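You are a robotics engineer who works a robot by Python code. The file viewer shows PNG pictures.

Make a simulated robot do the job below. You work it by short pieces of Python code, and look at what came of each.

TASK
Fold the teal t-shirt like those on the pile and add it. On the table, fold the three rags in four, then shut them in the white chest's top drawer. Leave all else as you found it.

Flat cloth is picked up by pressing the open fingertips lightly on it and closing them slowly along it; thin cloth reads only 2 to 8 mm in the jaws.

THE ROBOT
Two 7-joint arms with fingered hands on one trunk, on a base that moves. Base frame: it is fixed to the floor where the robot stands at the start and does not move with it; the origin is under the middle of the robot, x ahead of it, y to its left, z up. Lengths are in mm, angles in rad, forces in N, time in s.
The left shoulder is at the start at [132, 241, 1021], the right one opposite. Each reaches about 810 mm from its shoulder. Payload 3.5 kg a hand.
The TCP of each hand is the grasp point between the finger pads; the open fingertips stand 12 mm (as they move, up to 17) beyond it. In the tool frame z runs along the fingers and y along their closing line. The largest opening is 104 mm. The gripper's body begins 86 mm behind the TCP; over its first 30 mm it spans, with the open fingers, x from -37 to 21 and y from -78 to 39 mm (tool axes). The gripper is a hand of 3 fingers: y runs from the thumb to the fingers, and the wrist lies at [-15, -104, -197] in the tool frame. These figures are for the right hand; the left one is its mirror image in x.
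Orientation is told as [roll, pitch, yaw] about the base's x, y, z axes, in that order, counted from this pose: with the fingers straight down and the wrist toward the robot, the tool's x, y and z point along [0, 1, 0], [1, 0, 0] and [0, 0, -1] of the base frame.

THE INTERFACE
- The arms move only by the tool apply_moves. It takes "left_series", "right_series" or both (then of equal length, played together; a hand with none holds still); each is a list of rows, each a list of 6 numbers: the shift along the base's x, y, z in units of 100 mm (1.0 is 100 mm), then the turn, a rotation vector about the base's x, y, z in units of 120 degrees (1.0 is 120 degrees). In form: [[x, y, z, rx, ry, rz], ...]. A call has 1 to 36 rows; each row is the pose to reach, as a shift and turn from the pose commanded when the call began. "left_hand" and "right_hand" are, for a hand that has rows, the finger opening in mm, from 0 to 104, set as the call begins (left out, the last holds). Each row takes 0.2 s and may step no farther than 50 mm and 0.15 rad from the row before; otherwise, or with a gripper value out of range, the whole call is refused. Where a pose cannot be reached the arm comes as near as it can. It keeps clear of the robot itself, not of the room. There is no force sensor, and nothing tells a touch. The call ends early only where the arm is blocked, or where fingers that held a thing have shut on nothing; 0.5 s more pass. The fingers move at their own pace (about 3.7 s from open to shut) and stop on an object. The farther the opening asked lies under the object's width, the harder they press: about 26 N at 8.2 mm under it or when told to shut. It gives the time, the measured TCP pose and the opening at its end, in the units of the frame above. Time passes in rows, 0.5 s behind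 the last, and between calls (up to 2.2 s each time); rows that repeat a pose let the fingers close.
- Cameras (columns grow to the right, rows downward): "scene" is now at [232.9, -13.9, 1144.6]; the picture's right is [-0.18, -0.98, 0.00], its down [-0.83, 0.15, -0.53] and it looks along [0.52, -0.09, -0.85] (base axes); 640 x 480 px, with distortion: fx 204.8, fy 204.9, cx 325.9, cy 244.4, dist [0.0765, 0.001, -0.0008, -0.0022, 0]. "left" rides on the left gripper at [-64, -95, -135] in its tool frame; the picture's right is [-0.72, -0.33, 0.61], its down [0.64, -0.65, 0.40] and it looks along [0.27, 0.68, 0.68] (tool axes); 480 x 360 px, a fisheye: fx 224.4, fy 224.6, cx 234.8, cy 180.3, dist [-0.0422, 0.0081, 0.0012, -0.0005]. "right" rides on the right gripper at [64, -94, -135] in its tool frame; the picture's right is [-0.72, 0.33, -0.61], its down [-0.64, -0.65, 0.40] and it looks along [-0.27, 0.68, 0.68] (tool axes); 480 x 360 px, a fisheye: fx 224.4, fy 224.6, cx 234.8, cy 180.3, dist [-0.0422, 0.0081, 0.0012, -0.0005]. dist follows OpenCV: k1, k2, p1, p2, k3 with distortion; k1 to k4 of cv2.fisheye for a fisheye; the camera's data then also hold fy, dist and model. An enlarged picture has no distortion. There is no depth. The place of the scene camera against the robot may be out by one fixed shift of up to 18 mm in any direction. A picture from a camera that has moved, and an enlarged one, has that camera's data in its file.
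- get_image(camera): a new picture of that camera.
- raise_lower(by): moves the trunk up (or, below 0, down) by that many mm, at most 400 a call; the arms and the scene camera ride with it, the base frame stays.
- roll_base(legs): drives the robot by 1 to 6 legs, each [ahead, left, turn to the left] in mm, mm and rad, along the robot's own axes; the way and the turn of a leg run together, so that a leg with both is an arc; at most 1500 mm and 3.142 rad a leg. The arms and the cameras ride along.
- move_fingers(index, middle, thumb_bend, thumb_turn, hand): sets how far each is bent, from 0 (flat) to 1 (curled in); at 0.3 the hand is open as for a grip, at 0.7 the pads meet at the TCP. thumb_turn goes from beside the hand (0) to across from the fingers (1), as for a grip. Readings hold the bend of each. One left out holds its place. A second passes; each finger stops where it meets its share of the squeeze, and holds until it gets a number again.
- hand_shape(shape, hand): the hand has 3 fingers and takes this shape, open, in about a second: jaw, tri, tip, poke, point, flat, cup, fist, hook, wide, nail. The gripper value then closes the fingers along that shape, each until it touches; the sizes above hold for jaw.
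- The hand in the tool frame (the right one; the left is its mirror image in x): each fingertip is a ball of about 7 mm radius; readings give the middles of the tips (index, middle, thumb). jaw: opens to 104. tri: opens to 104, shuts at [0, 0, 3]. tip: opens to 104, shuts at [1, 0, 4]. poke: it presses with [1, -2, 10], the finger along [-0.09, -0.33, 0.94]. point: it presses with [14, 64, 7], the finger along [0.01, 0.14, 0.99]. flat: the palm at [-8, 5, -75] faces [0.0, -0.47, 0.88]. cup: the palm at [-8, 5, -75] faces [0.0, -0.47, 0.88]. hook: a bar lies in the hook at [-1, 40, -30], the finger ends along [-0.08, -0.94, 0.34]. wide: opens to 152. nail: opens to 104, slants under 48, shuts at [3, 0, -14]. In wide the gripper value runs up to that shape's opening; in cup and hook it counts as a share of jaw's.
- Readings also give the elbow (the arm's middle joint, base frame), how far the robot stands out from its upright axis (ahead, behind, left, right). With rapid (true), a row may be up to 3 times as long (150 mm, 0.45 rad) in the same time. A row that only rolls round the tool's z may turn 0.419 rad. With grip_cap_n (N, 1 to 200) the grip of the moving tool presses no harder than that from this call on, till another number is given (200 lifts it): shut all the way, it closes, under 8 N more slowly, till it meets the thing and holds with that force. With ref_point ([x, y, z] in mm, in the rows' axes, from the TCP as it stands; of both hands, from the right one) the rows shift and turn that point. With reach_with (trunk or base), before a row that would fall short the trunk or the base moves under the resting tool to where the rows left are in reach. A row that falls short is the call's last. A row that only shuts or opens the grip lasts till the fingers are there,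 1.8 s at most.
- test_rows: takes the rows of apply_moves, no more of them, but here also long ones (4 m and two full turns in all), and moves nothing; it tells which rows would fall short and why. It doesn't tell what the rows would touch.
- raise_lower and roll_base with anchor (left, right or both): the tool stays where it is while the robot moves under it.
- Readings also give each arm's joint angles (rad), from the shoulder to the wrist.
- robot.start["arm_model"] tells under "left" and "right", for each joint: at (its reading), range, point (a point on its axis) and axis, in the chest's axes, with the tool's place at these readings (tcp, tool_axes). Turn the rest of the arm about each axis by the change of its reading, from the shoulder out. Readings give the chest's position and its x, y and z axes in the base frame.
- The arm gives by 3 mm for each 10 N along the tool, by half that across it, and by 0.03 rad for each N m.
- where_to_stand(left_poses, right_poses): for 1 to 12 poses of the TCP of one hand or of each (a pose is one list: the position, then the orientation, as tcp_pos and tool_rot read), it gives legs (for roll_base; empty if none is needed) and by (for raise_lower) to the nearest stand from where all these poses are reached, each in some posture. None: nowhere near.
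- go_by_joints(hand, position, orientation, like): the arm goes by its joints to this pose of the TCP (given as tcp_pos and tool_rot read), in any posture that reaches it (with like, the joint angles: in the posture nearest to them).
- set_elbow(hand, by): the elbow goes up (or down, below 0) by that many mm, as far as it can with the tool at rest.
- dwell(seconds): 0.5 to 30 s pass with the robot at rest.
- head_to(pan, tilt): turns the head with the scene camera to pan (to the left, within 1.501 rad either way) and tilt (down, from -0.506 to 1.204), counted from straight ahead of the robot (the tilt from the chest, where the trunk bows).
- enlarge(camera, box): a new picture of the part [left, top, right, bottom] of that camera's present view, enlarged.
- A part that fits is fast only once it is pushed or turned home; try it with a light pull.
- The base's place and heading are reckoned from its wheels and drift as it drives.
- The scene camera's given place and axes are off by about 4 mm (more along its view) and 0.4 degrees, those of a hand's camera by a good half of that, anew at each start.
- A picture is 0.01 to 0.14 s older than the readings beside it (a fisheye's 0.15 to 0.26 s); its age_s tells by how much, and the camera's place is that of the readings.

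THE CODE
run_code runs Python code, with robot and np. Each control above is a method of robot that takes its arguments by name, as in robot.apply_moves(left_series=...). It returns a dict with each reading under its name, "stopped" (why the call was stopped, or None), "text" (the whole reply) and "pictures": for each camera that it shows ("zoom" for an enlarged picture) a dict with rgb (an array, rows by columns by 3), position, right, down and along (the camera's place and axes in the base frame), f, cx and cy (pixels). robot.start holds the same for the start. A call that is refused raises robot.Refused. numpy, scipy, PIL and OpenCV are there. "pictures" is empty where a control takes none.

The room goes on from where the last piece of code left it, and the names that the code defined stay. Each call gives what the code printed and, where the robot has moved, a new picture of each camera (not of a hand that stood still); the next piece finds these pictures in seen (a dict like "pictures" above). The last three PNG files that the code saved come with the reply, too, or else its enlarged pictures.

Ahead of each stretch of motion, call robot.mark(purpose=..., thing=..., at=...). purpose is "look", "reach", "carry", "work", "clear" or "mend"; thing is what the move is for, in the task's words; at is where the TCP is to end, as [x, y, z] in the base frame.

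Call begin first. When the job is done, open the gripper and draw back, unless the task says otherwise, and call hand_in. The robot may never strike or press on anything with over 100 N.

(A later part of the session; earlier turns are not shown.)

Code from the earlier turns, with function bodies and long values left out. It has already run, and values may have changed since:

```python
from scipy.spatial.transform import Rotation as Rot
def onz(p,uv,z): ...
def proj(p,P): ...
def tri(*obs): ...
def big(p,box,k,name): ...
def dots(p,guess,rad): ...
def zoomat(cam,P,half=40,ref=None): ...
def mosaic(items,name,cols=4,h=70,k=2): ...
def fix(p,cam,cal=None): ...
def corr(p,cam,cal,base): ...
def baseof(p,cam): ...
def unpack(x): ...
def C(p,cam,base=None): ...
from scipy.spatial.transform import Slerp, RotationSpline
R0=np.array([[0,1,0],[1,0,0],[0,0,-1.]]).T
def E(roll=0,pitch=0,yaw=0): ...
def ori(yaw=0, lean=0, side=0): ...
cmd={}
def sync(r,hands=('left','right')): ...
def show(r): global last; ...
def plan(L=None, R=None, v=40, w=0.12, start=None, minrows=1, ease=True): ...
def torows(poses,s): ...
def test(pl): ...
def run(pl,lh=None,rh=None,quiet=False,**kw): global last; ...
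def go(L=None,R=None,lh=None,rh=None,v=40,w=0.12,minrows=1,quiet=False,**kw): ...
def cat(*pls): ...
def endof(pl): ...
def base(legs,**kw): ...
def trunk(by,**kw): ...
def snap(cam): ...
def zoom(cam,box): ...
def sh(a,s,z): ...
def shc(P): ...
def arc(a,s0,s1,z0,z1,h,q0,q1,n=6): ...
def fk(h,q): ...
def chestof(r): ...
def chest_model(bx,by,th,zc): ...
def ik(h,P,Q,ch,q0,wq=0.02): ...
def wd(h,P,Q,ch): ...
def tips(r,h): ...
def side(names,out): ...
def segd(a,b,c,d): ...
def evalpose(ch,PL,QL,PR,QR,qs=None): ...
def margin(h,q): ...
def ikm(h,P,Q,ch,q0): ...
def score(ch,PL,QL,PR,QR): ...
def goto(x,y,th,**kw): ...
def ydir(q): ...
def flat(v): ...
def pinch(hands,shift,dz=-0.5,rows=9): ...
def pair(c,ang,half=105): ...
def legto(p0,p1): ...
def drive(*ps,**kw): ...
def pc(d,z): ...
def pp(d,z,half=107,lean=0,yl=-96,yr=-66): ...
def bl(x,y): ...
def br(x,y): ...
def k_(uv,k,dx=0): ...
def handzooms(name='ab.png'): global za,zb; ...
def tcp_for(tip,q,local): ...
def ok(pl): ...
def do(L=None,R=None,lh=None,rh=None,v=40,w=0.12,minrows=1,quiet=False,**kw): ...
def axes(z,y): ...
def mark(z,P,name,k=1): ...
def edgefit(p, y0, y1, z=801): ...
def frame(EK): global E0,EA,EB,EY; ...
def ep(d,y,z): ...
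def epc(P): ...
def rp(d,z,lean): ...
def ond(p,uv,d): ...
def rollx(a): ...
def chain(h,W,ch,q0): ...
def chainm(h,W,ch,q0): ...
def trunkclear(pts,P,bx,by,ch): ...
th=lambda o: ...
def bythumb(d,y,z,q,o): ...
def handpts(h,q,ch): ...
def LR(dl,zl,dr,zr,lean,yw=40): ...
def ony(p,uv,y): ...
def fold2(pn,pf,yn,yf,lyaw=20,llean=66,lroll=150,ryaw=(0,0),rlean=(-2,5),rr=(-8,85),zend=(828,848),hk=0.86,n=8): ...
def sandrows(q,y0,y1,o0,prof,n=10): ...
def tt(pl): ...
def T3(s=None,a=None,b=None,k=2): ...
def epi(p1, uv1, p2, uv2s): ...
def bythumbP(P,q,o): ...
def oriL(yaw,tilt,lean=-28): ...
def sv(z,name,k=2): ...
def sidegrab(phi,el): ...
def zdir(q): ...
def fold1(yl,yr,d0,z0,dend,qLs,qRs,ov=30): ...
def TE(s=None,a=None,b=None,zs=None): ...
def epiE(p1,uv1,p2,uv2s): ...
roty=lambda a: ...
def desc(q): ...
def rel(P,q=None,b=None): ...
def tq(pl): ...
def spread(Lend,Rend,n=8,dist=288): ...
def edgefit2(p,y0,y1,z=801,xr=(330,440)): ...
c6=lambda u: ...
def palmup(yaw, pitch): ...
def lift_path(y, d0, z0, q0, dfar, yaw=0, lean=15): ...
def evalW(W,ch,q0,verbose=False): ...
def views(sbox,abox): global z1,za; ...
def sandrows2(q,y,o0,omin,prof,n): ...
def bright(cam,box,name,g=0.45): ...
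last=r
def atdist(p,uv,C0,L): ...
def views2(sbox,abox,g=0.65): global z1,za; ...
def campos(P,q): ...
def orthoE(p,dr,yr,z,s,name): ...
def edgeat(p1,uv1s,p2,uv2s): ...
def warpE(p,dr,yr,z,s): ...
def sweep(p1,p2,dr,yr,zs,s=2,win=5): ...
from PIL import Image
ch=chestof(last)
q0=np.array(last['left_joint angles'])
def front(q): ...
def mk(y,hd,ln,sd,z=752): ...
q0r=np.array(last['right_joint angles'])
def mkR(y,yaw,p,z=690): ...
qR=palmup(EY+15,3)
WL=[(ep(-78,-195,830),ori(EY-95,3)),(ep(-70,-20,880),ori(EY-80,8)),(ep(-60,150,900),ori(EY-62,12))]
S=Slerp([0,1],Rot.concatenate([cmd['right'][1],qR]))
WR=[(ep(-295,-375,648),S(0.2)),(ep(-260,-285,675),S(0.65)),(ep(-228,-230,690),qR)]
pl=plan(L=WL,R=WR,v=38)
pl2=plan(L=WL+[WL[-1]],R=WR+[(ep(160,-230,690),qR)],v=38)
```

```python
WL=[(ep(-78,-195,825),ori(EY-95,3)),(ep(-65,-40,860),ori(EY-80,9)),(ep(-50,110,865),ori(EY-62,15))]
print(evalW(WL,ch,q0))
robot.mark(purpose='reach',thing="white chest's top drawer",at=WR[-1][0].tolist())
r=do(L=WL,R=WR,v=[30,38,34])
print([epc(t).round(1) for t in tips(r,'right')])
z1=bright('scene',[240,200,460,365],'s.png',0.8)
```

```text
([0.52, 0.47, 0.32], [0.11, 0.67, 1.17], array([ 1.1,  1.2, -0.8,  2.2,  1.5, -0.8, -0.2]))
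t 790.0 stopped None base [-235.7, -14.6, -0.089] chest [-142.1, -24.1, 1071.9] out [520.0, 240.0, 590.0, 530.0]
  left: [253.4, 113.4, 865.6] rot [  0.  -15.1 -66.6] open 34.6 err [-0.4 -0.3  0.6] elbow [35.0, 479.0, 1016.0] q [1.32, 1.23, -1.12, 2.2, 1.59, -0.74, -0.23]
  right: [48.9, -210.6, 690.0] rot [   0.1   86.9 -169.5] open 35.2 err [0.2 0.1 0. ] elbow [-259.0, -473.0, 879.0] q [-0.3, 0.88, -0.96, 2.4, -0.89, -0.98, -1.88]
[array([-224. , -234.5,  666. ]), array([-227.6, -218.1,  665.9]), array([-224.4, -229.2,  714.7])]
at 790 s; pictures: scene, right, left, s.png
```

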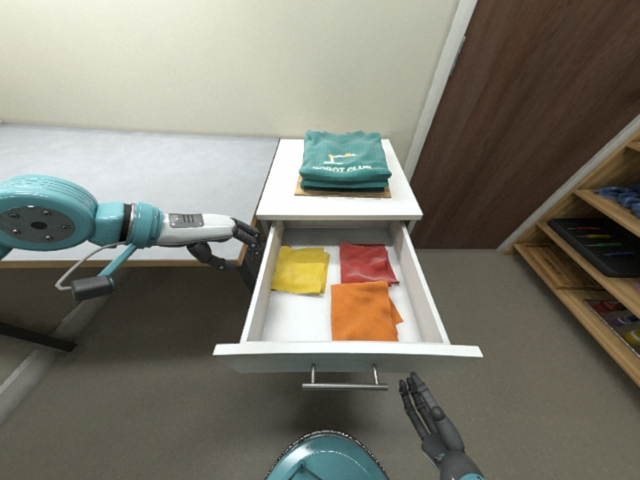

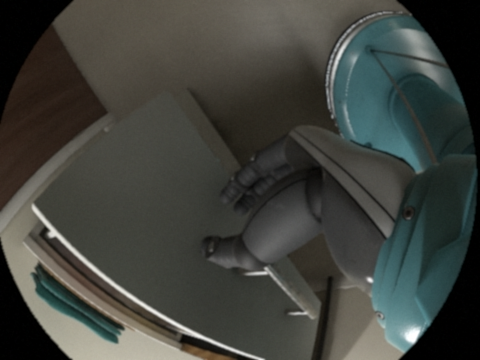

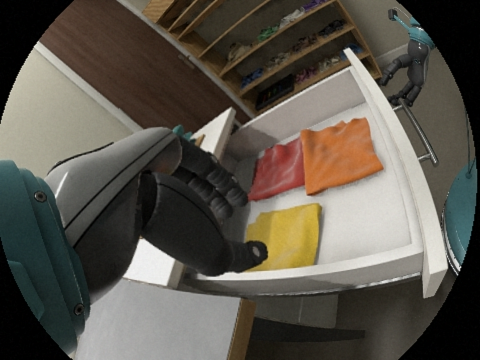

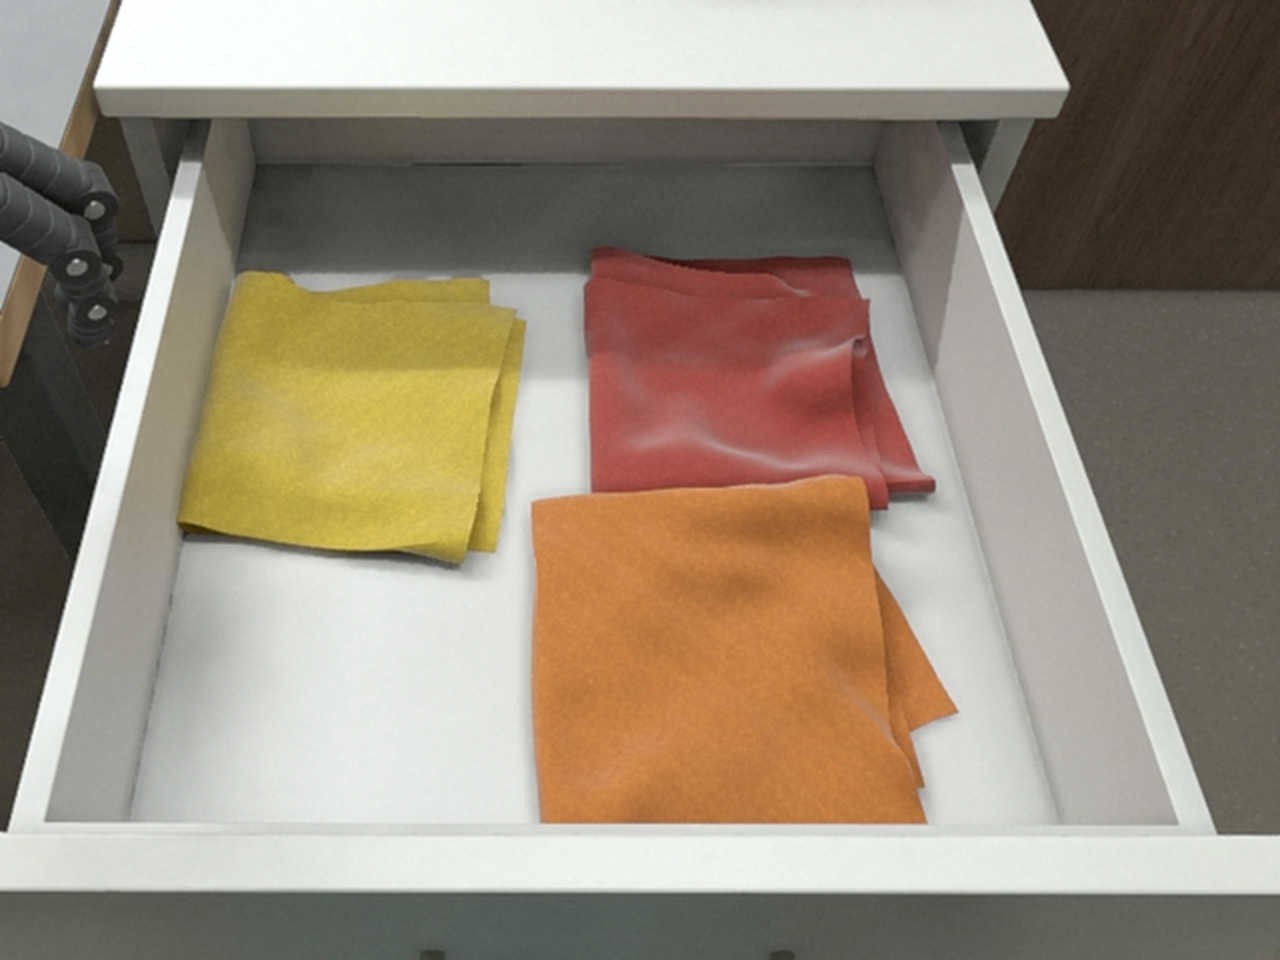

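```python
robot.mark(purpose='work',thing="white chest's top drawer",at=ep(158,-230,690).tolist())
def smooth(d0,d1,n,y=-230,z=690):
    t=np.linspace(0,1,n+1)[1:]; s=3*t**2-2*t**3; s=0.7*s+0.3*t
    return {'right':[(ep(d0+(d1-d0)*k,y,z),qR) for k in s]}
pl=smooth(-228,-90,12); ok(pl); r=run(pl)
print([epc(t).round(1) for t in tips(r,'right')])
z1=bright('scene',[240,200,460,365],'s.png',0.8)
```

```text
t 792.8 stopped None base [-235.7, -14.5, -0.089] chest [-142.4, -24.0, 1071.9] out [520.0, 240.0, 590.0, 520.0]
  left: [253.3, 113.8, 865.4] rot [  0.1 -15.  -66.6] open 34.6 err [-0.5  0.1  0.4] elbow [35.0, 479.0, 1016.0] q [1.32, 1.23, -1.12, 2.2, 1.59, -0.74, -0.23]
  right: [184.8, -222.2, 690.0] rot [  -0.6   87.  -170.2] open 33.9 err [-1.5 -0.3  0. ] elbow [-170.0, -466.0, 841.0] q [0.14, 0.8, -0.88, 2.27, -0.35, -0.98, -2.1]
[array([ -87.6, -235. ,  666. ]), array([ -91.2, -218.6,  665.9]), array([ -88. , -229.7,  714.7])]
at 793 s; pictures: scene, right, s.png
```

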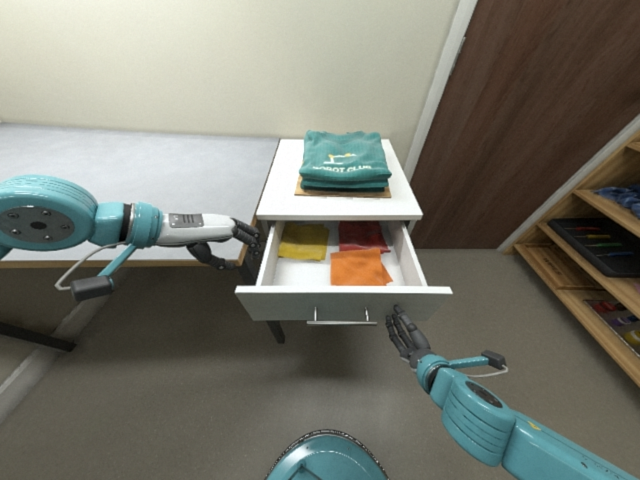

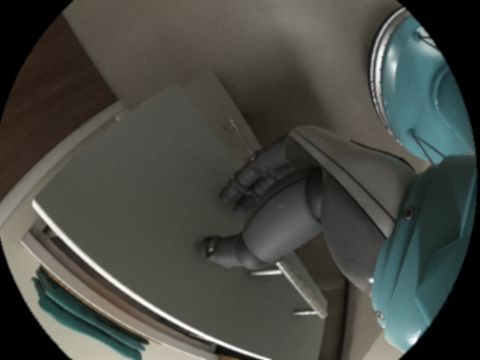

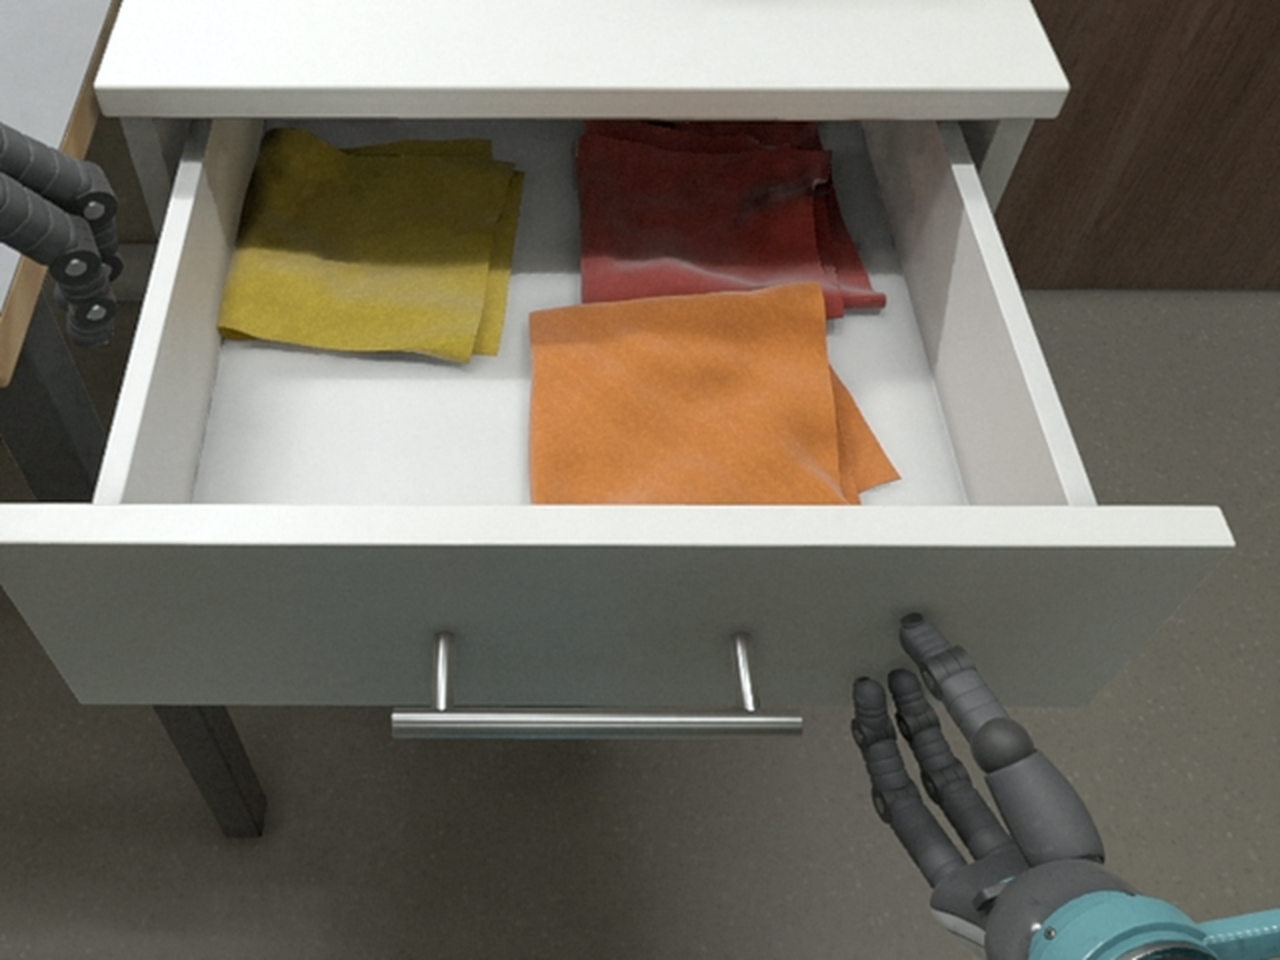

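```python
pl=smooth(-90,146,17); ok(pl); r=run(pl)
print([epc(t).round(1) for t in tips(r,'right')])
z1=bright('scene',[245,190,435,300],'s.png',0.7)
zr=bright('right',[10,60,290,340],'r.png',0.55)
```

```text
t 796.7 stopped None base [-235.7, -14.5, -0.089] chest [-142.7, -23.9, 1073.1] out [690.0, 240.0, 590.0, 450.0]
  left: [253.4, 113.8, 865.3] rot [  0.1 -15.  -66.6] open 34.6 err [-0.4  0.1  0.3] elbow [34.0, 479.0, 1017.0] q [1.31, 1.23, -1.13, 2.2, 1.59, -0.74, -0.23]
  right: [421.5, -241.1, 690.4] rot [   0.4   86.9 -169.1] open 35.5 err [0.  0.  0.4] elbow [-1.0, -413.0, 845.0] q [0.8, 0.54, -0.93, 1.54, 0.22, -0.76, -2.43]
[array([ 149.8, -234.5,  666.4]), array([ 146.2, -218.2,  666.3]), array([ 149.5, -229.2,  715.1])]
at 797 s; pictures: scene, right, s.png, r.png
```

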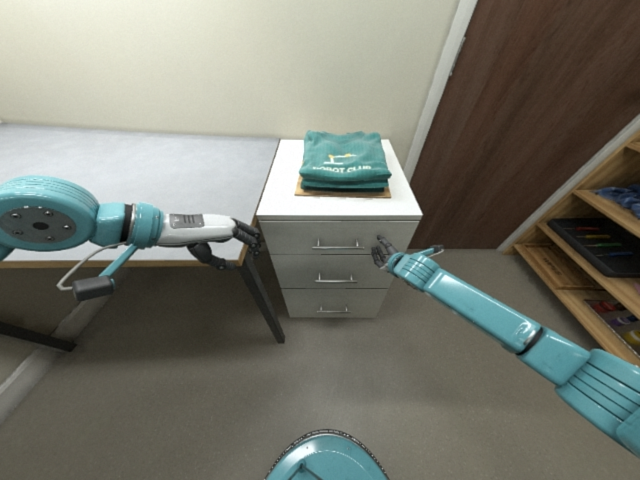

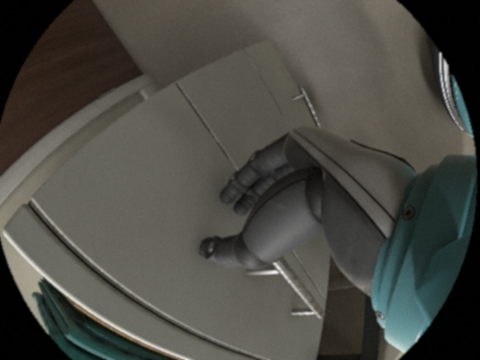

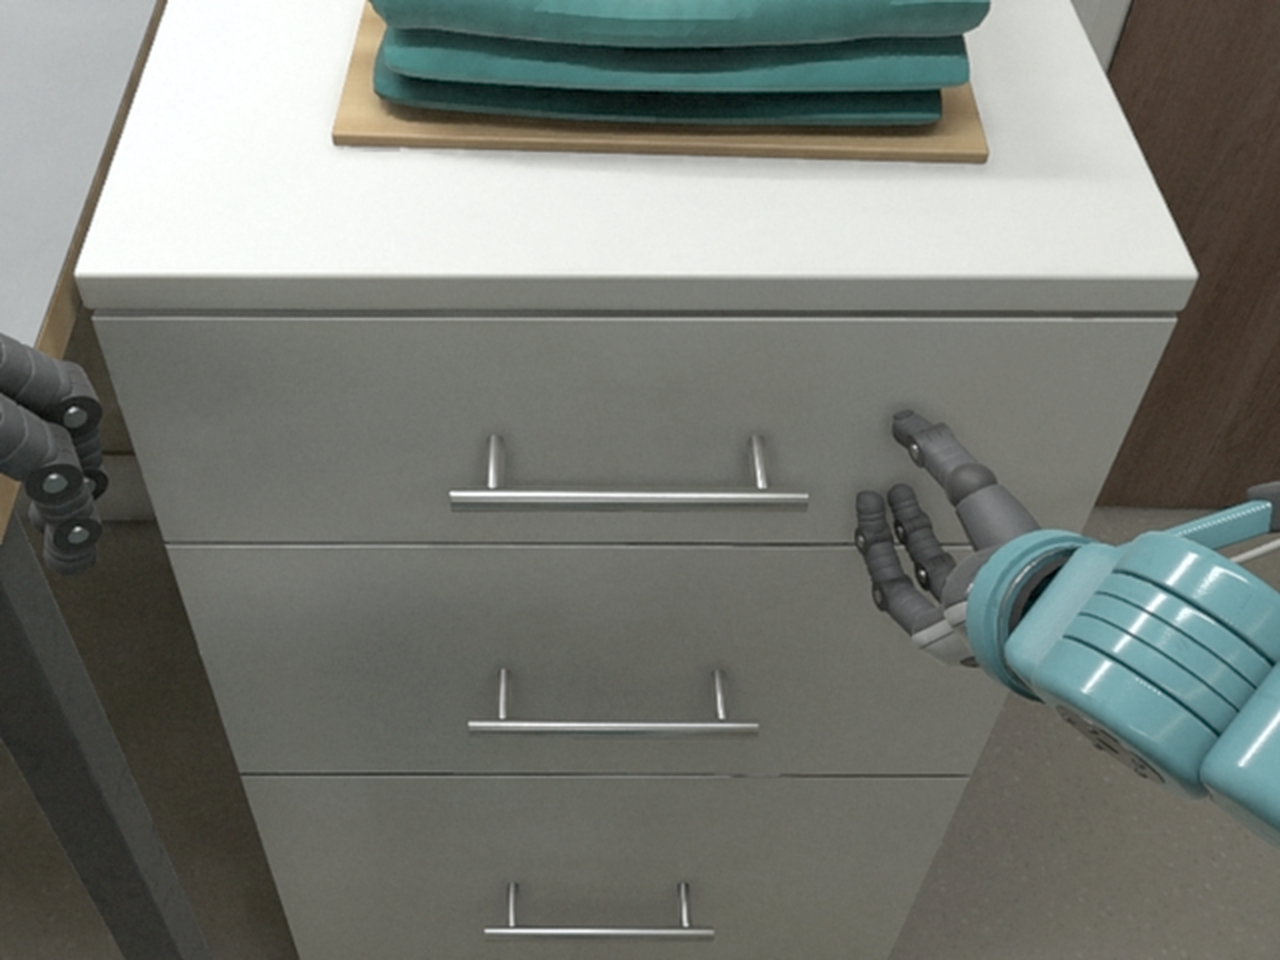

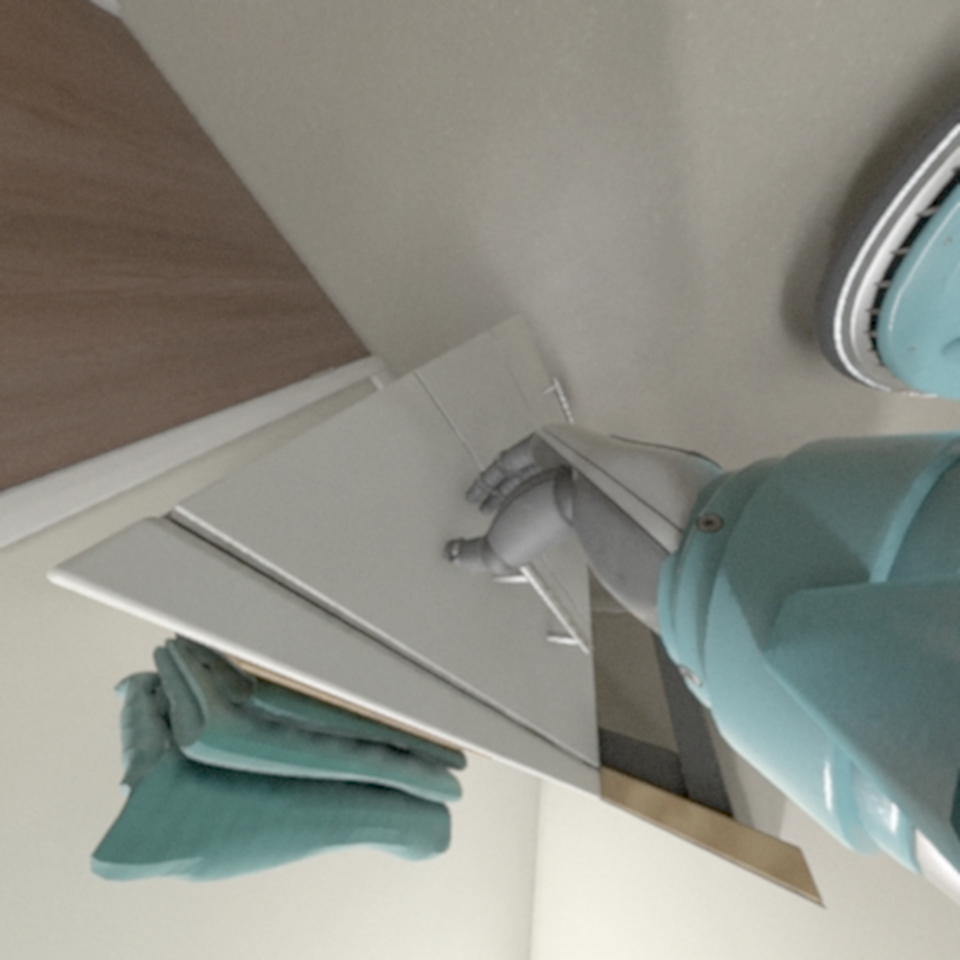

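```python
for d in (122,128):
    for uv in ((450,497),(808,497),(469,726),(758,727),(485,933),(714,934)):
        print(d,uv,np.round(ond(z1,k_(uv,2),d),1) )
for uv in ((94,316),(1176,320),(164,541),(166,545),(241,772),(242,776),(968,775)):
    print(uv,np.round(ond(z1,k_(uv,2),164),1))
zl=bright('left',[150,130,330,330],'l2.png',0.6)
z2=bright('scene',[255,205,305,300],'s2.png',0.6)
z3=bright('scene',[285,120,405,210],'s3.png',0.9)
```

```text
122 (450, 497) [415.4 -20.9 700.5]
122 (808, 497) [ 401.8 -187.8  699.6]
122 (469, 726) [415.4 -21.  497.1]
122 (758, 727) [ 401.8 -187.2  494.9]
122 (485, 933) [415.5 -20.1 209.8]
122 (714, 934) [ 401.8 -187.1  206.6]
128 (450, 497) [421.4 -20.8 693.5]
128 (808, 497) [ 407.6 -190.   692.6]
128 (469, 726) [421.4 -20.8 487.2]
128 (758, 727) [ 407.7 -189.4  485. ]
128 (485, 933) [421.5 -20.  195.9]
128 (714, 934) [ 407.7 -189.3  192.6]
(94, 316) [470.  131.7 776.6]
(1176, 320) [ 430.6 -351.2  771.9]
(164, 541) [470.2 133.7 616. ]
(166, 545) [470.2 133.3 612.6]
(241, 772) [470.2 133.3 370.8]
(242, 776) [470.2 133.5 365.5]
(968, 775) [ 430.7 -349.3  363.4]
at 797 s; pictures: l2.png, s2.png, s3.png
```

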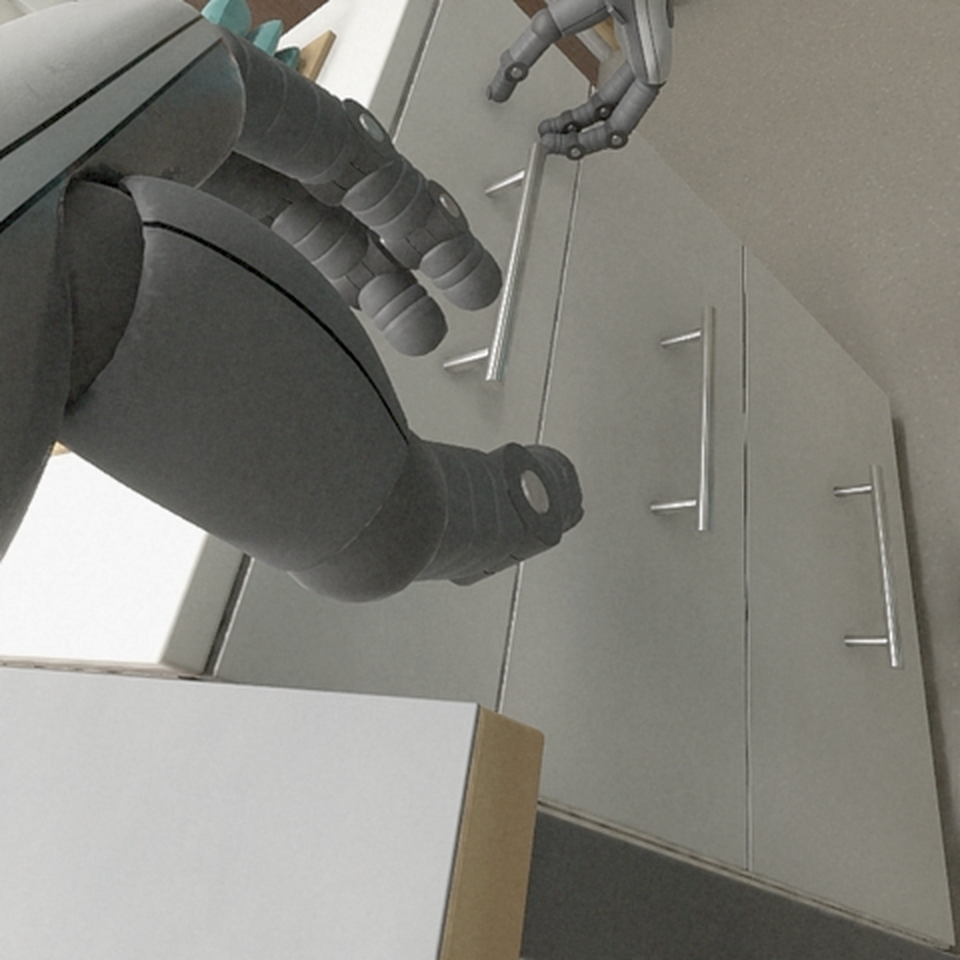

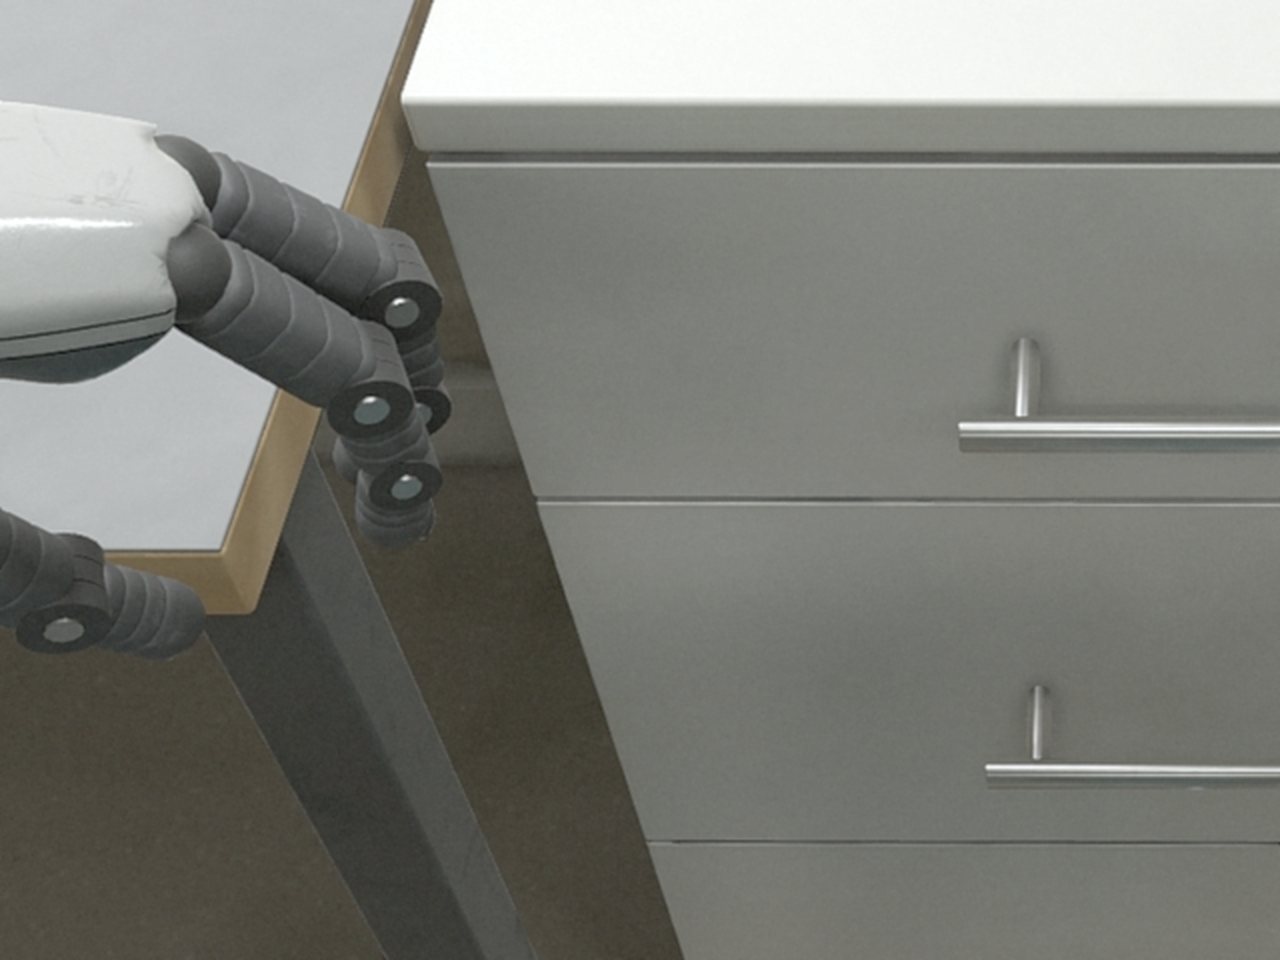

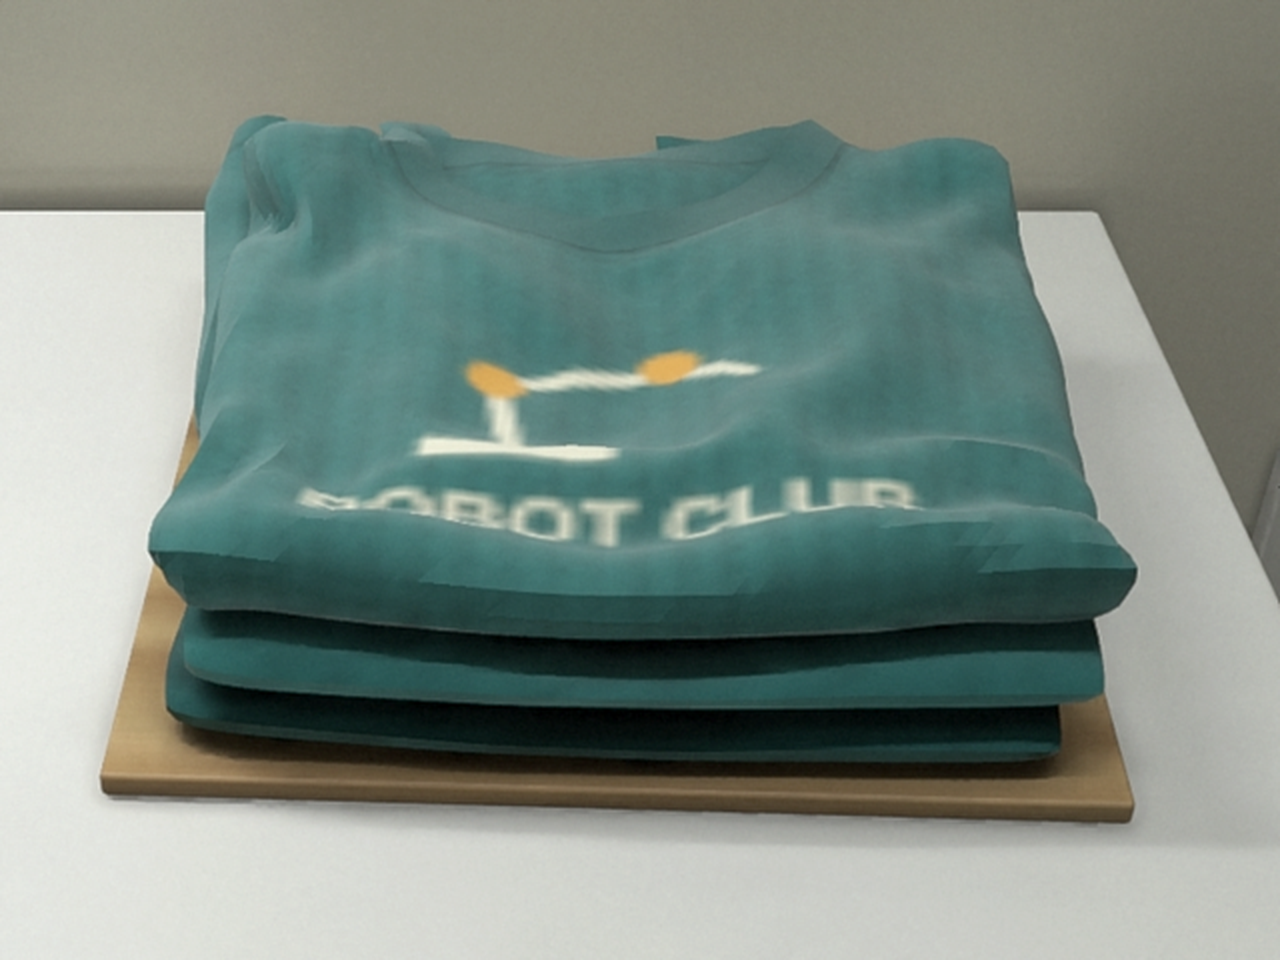

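```python
robot.mark(purpose='clear',thing="white chest's top drawer",at=ep(-70,-300,700).tolist())
r=do(R=[(ep(100,-238,691),qR),(ep(-70,-300,700),qR)],rh=70,v=[28,38])
z1=bright('scene',[235,115,445,330],'s.png',0.75)
a=robot.get_image(camera='scene'); Image.fromarray(a['pictures']['scene']['rgb']).resize((1280,960),Image.LANCZOS).save('s2.png')
```

```text
t 798.6 stopped None base [-235.7, -14.5, -0.089] chest [-142.3, -23.9, 1072.4] out [520.0, 240.0, 590.0, 560.0]
  left: [253.6, 114.0, 865.1] rot [  0.  -15.  -66.6] open 34.6 err [-0.2  0.3  0.1] elbow [34.0, 479.0, 1017.0] q [1.32, 1.23, -1.12, 2.2, 1.59, -0.74, -0.23]
  right: [200.4, -293.1, 700.2] rot [  -0.5   86.9 -170. ] open 69.4 err [-0.1  0.2  0.2] elbow [-168.0, -514.0, 896.0] q [0.12, 1.04, -0.75, 2.26, -0.21, -0.8, -2.03]
at 799 s; pictures: scene, right, s.png, s2.png
```

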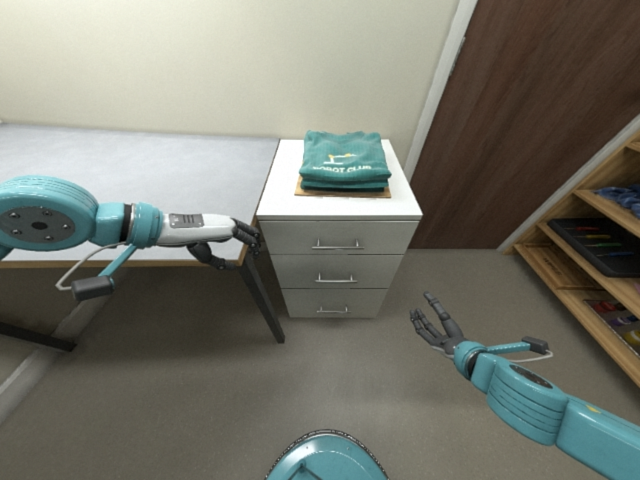

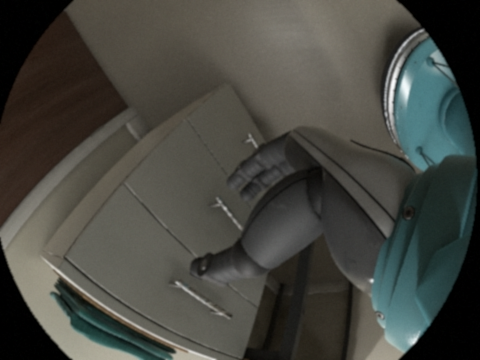

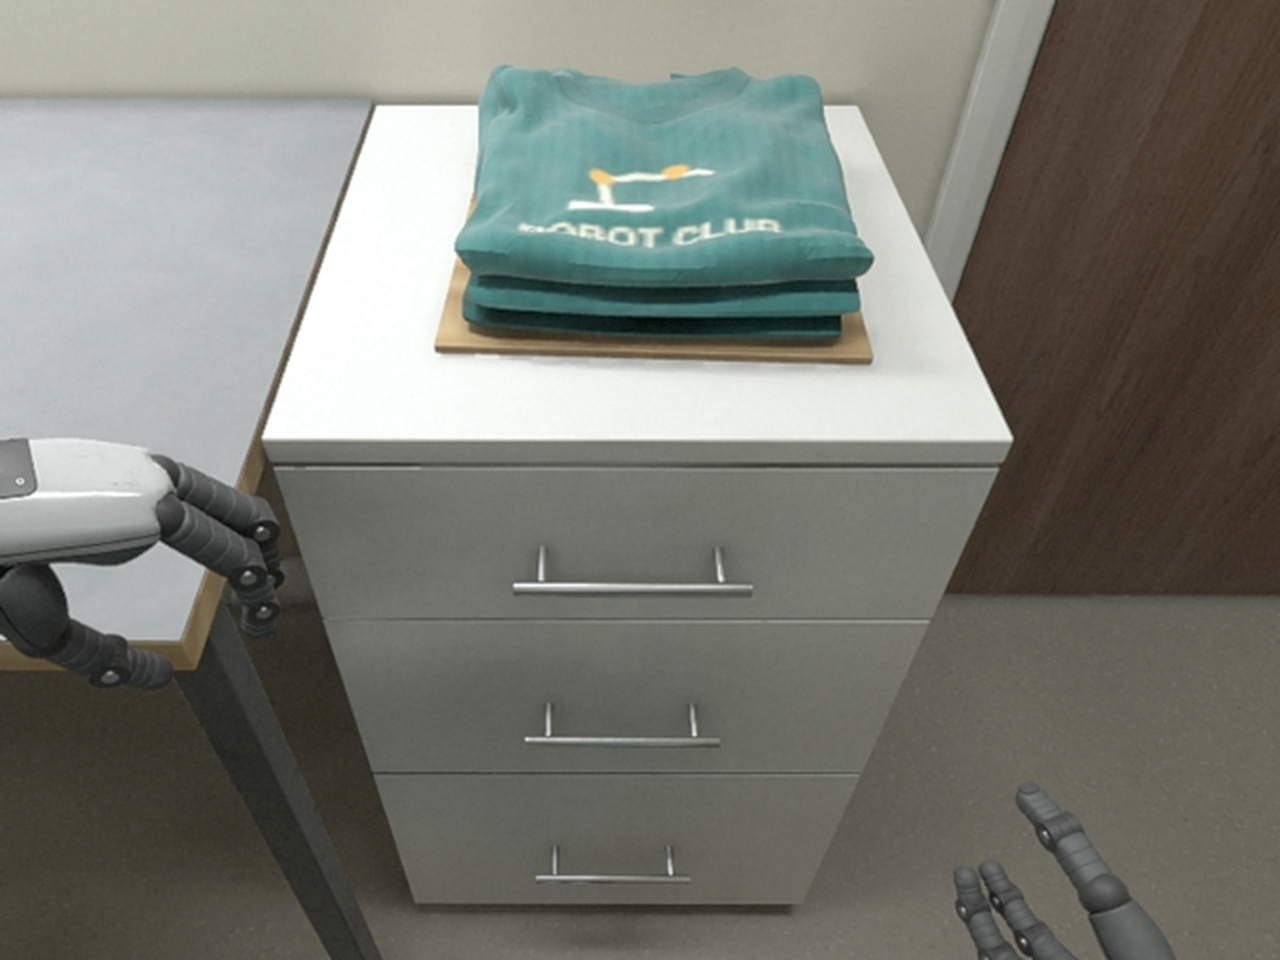

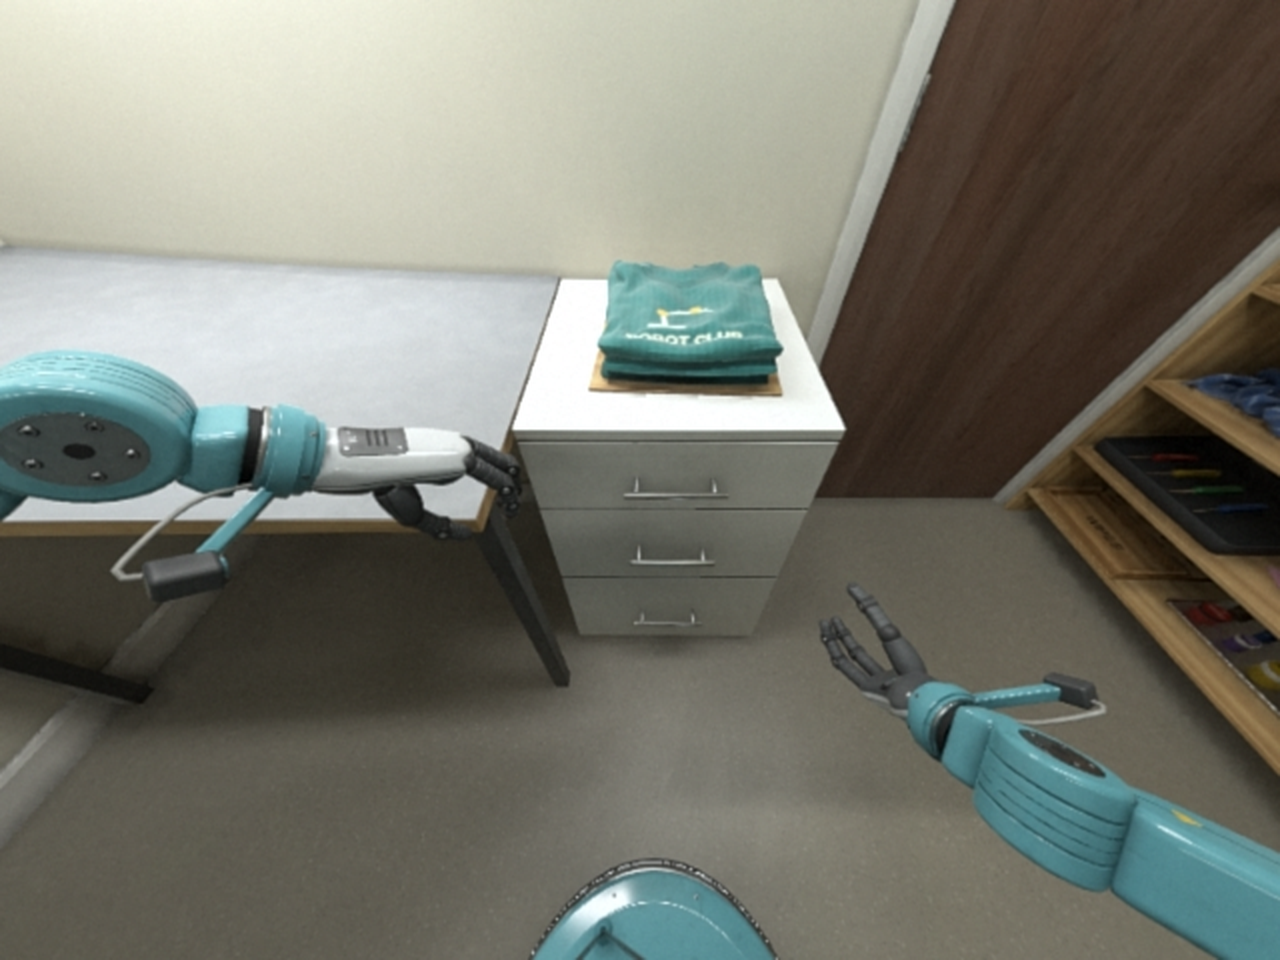

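Request:
hand_in()

```text
Handed in.
```

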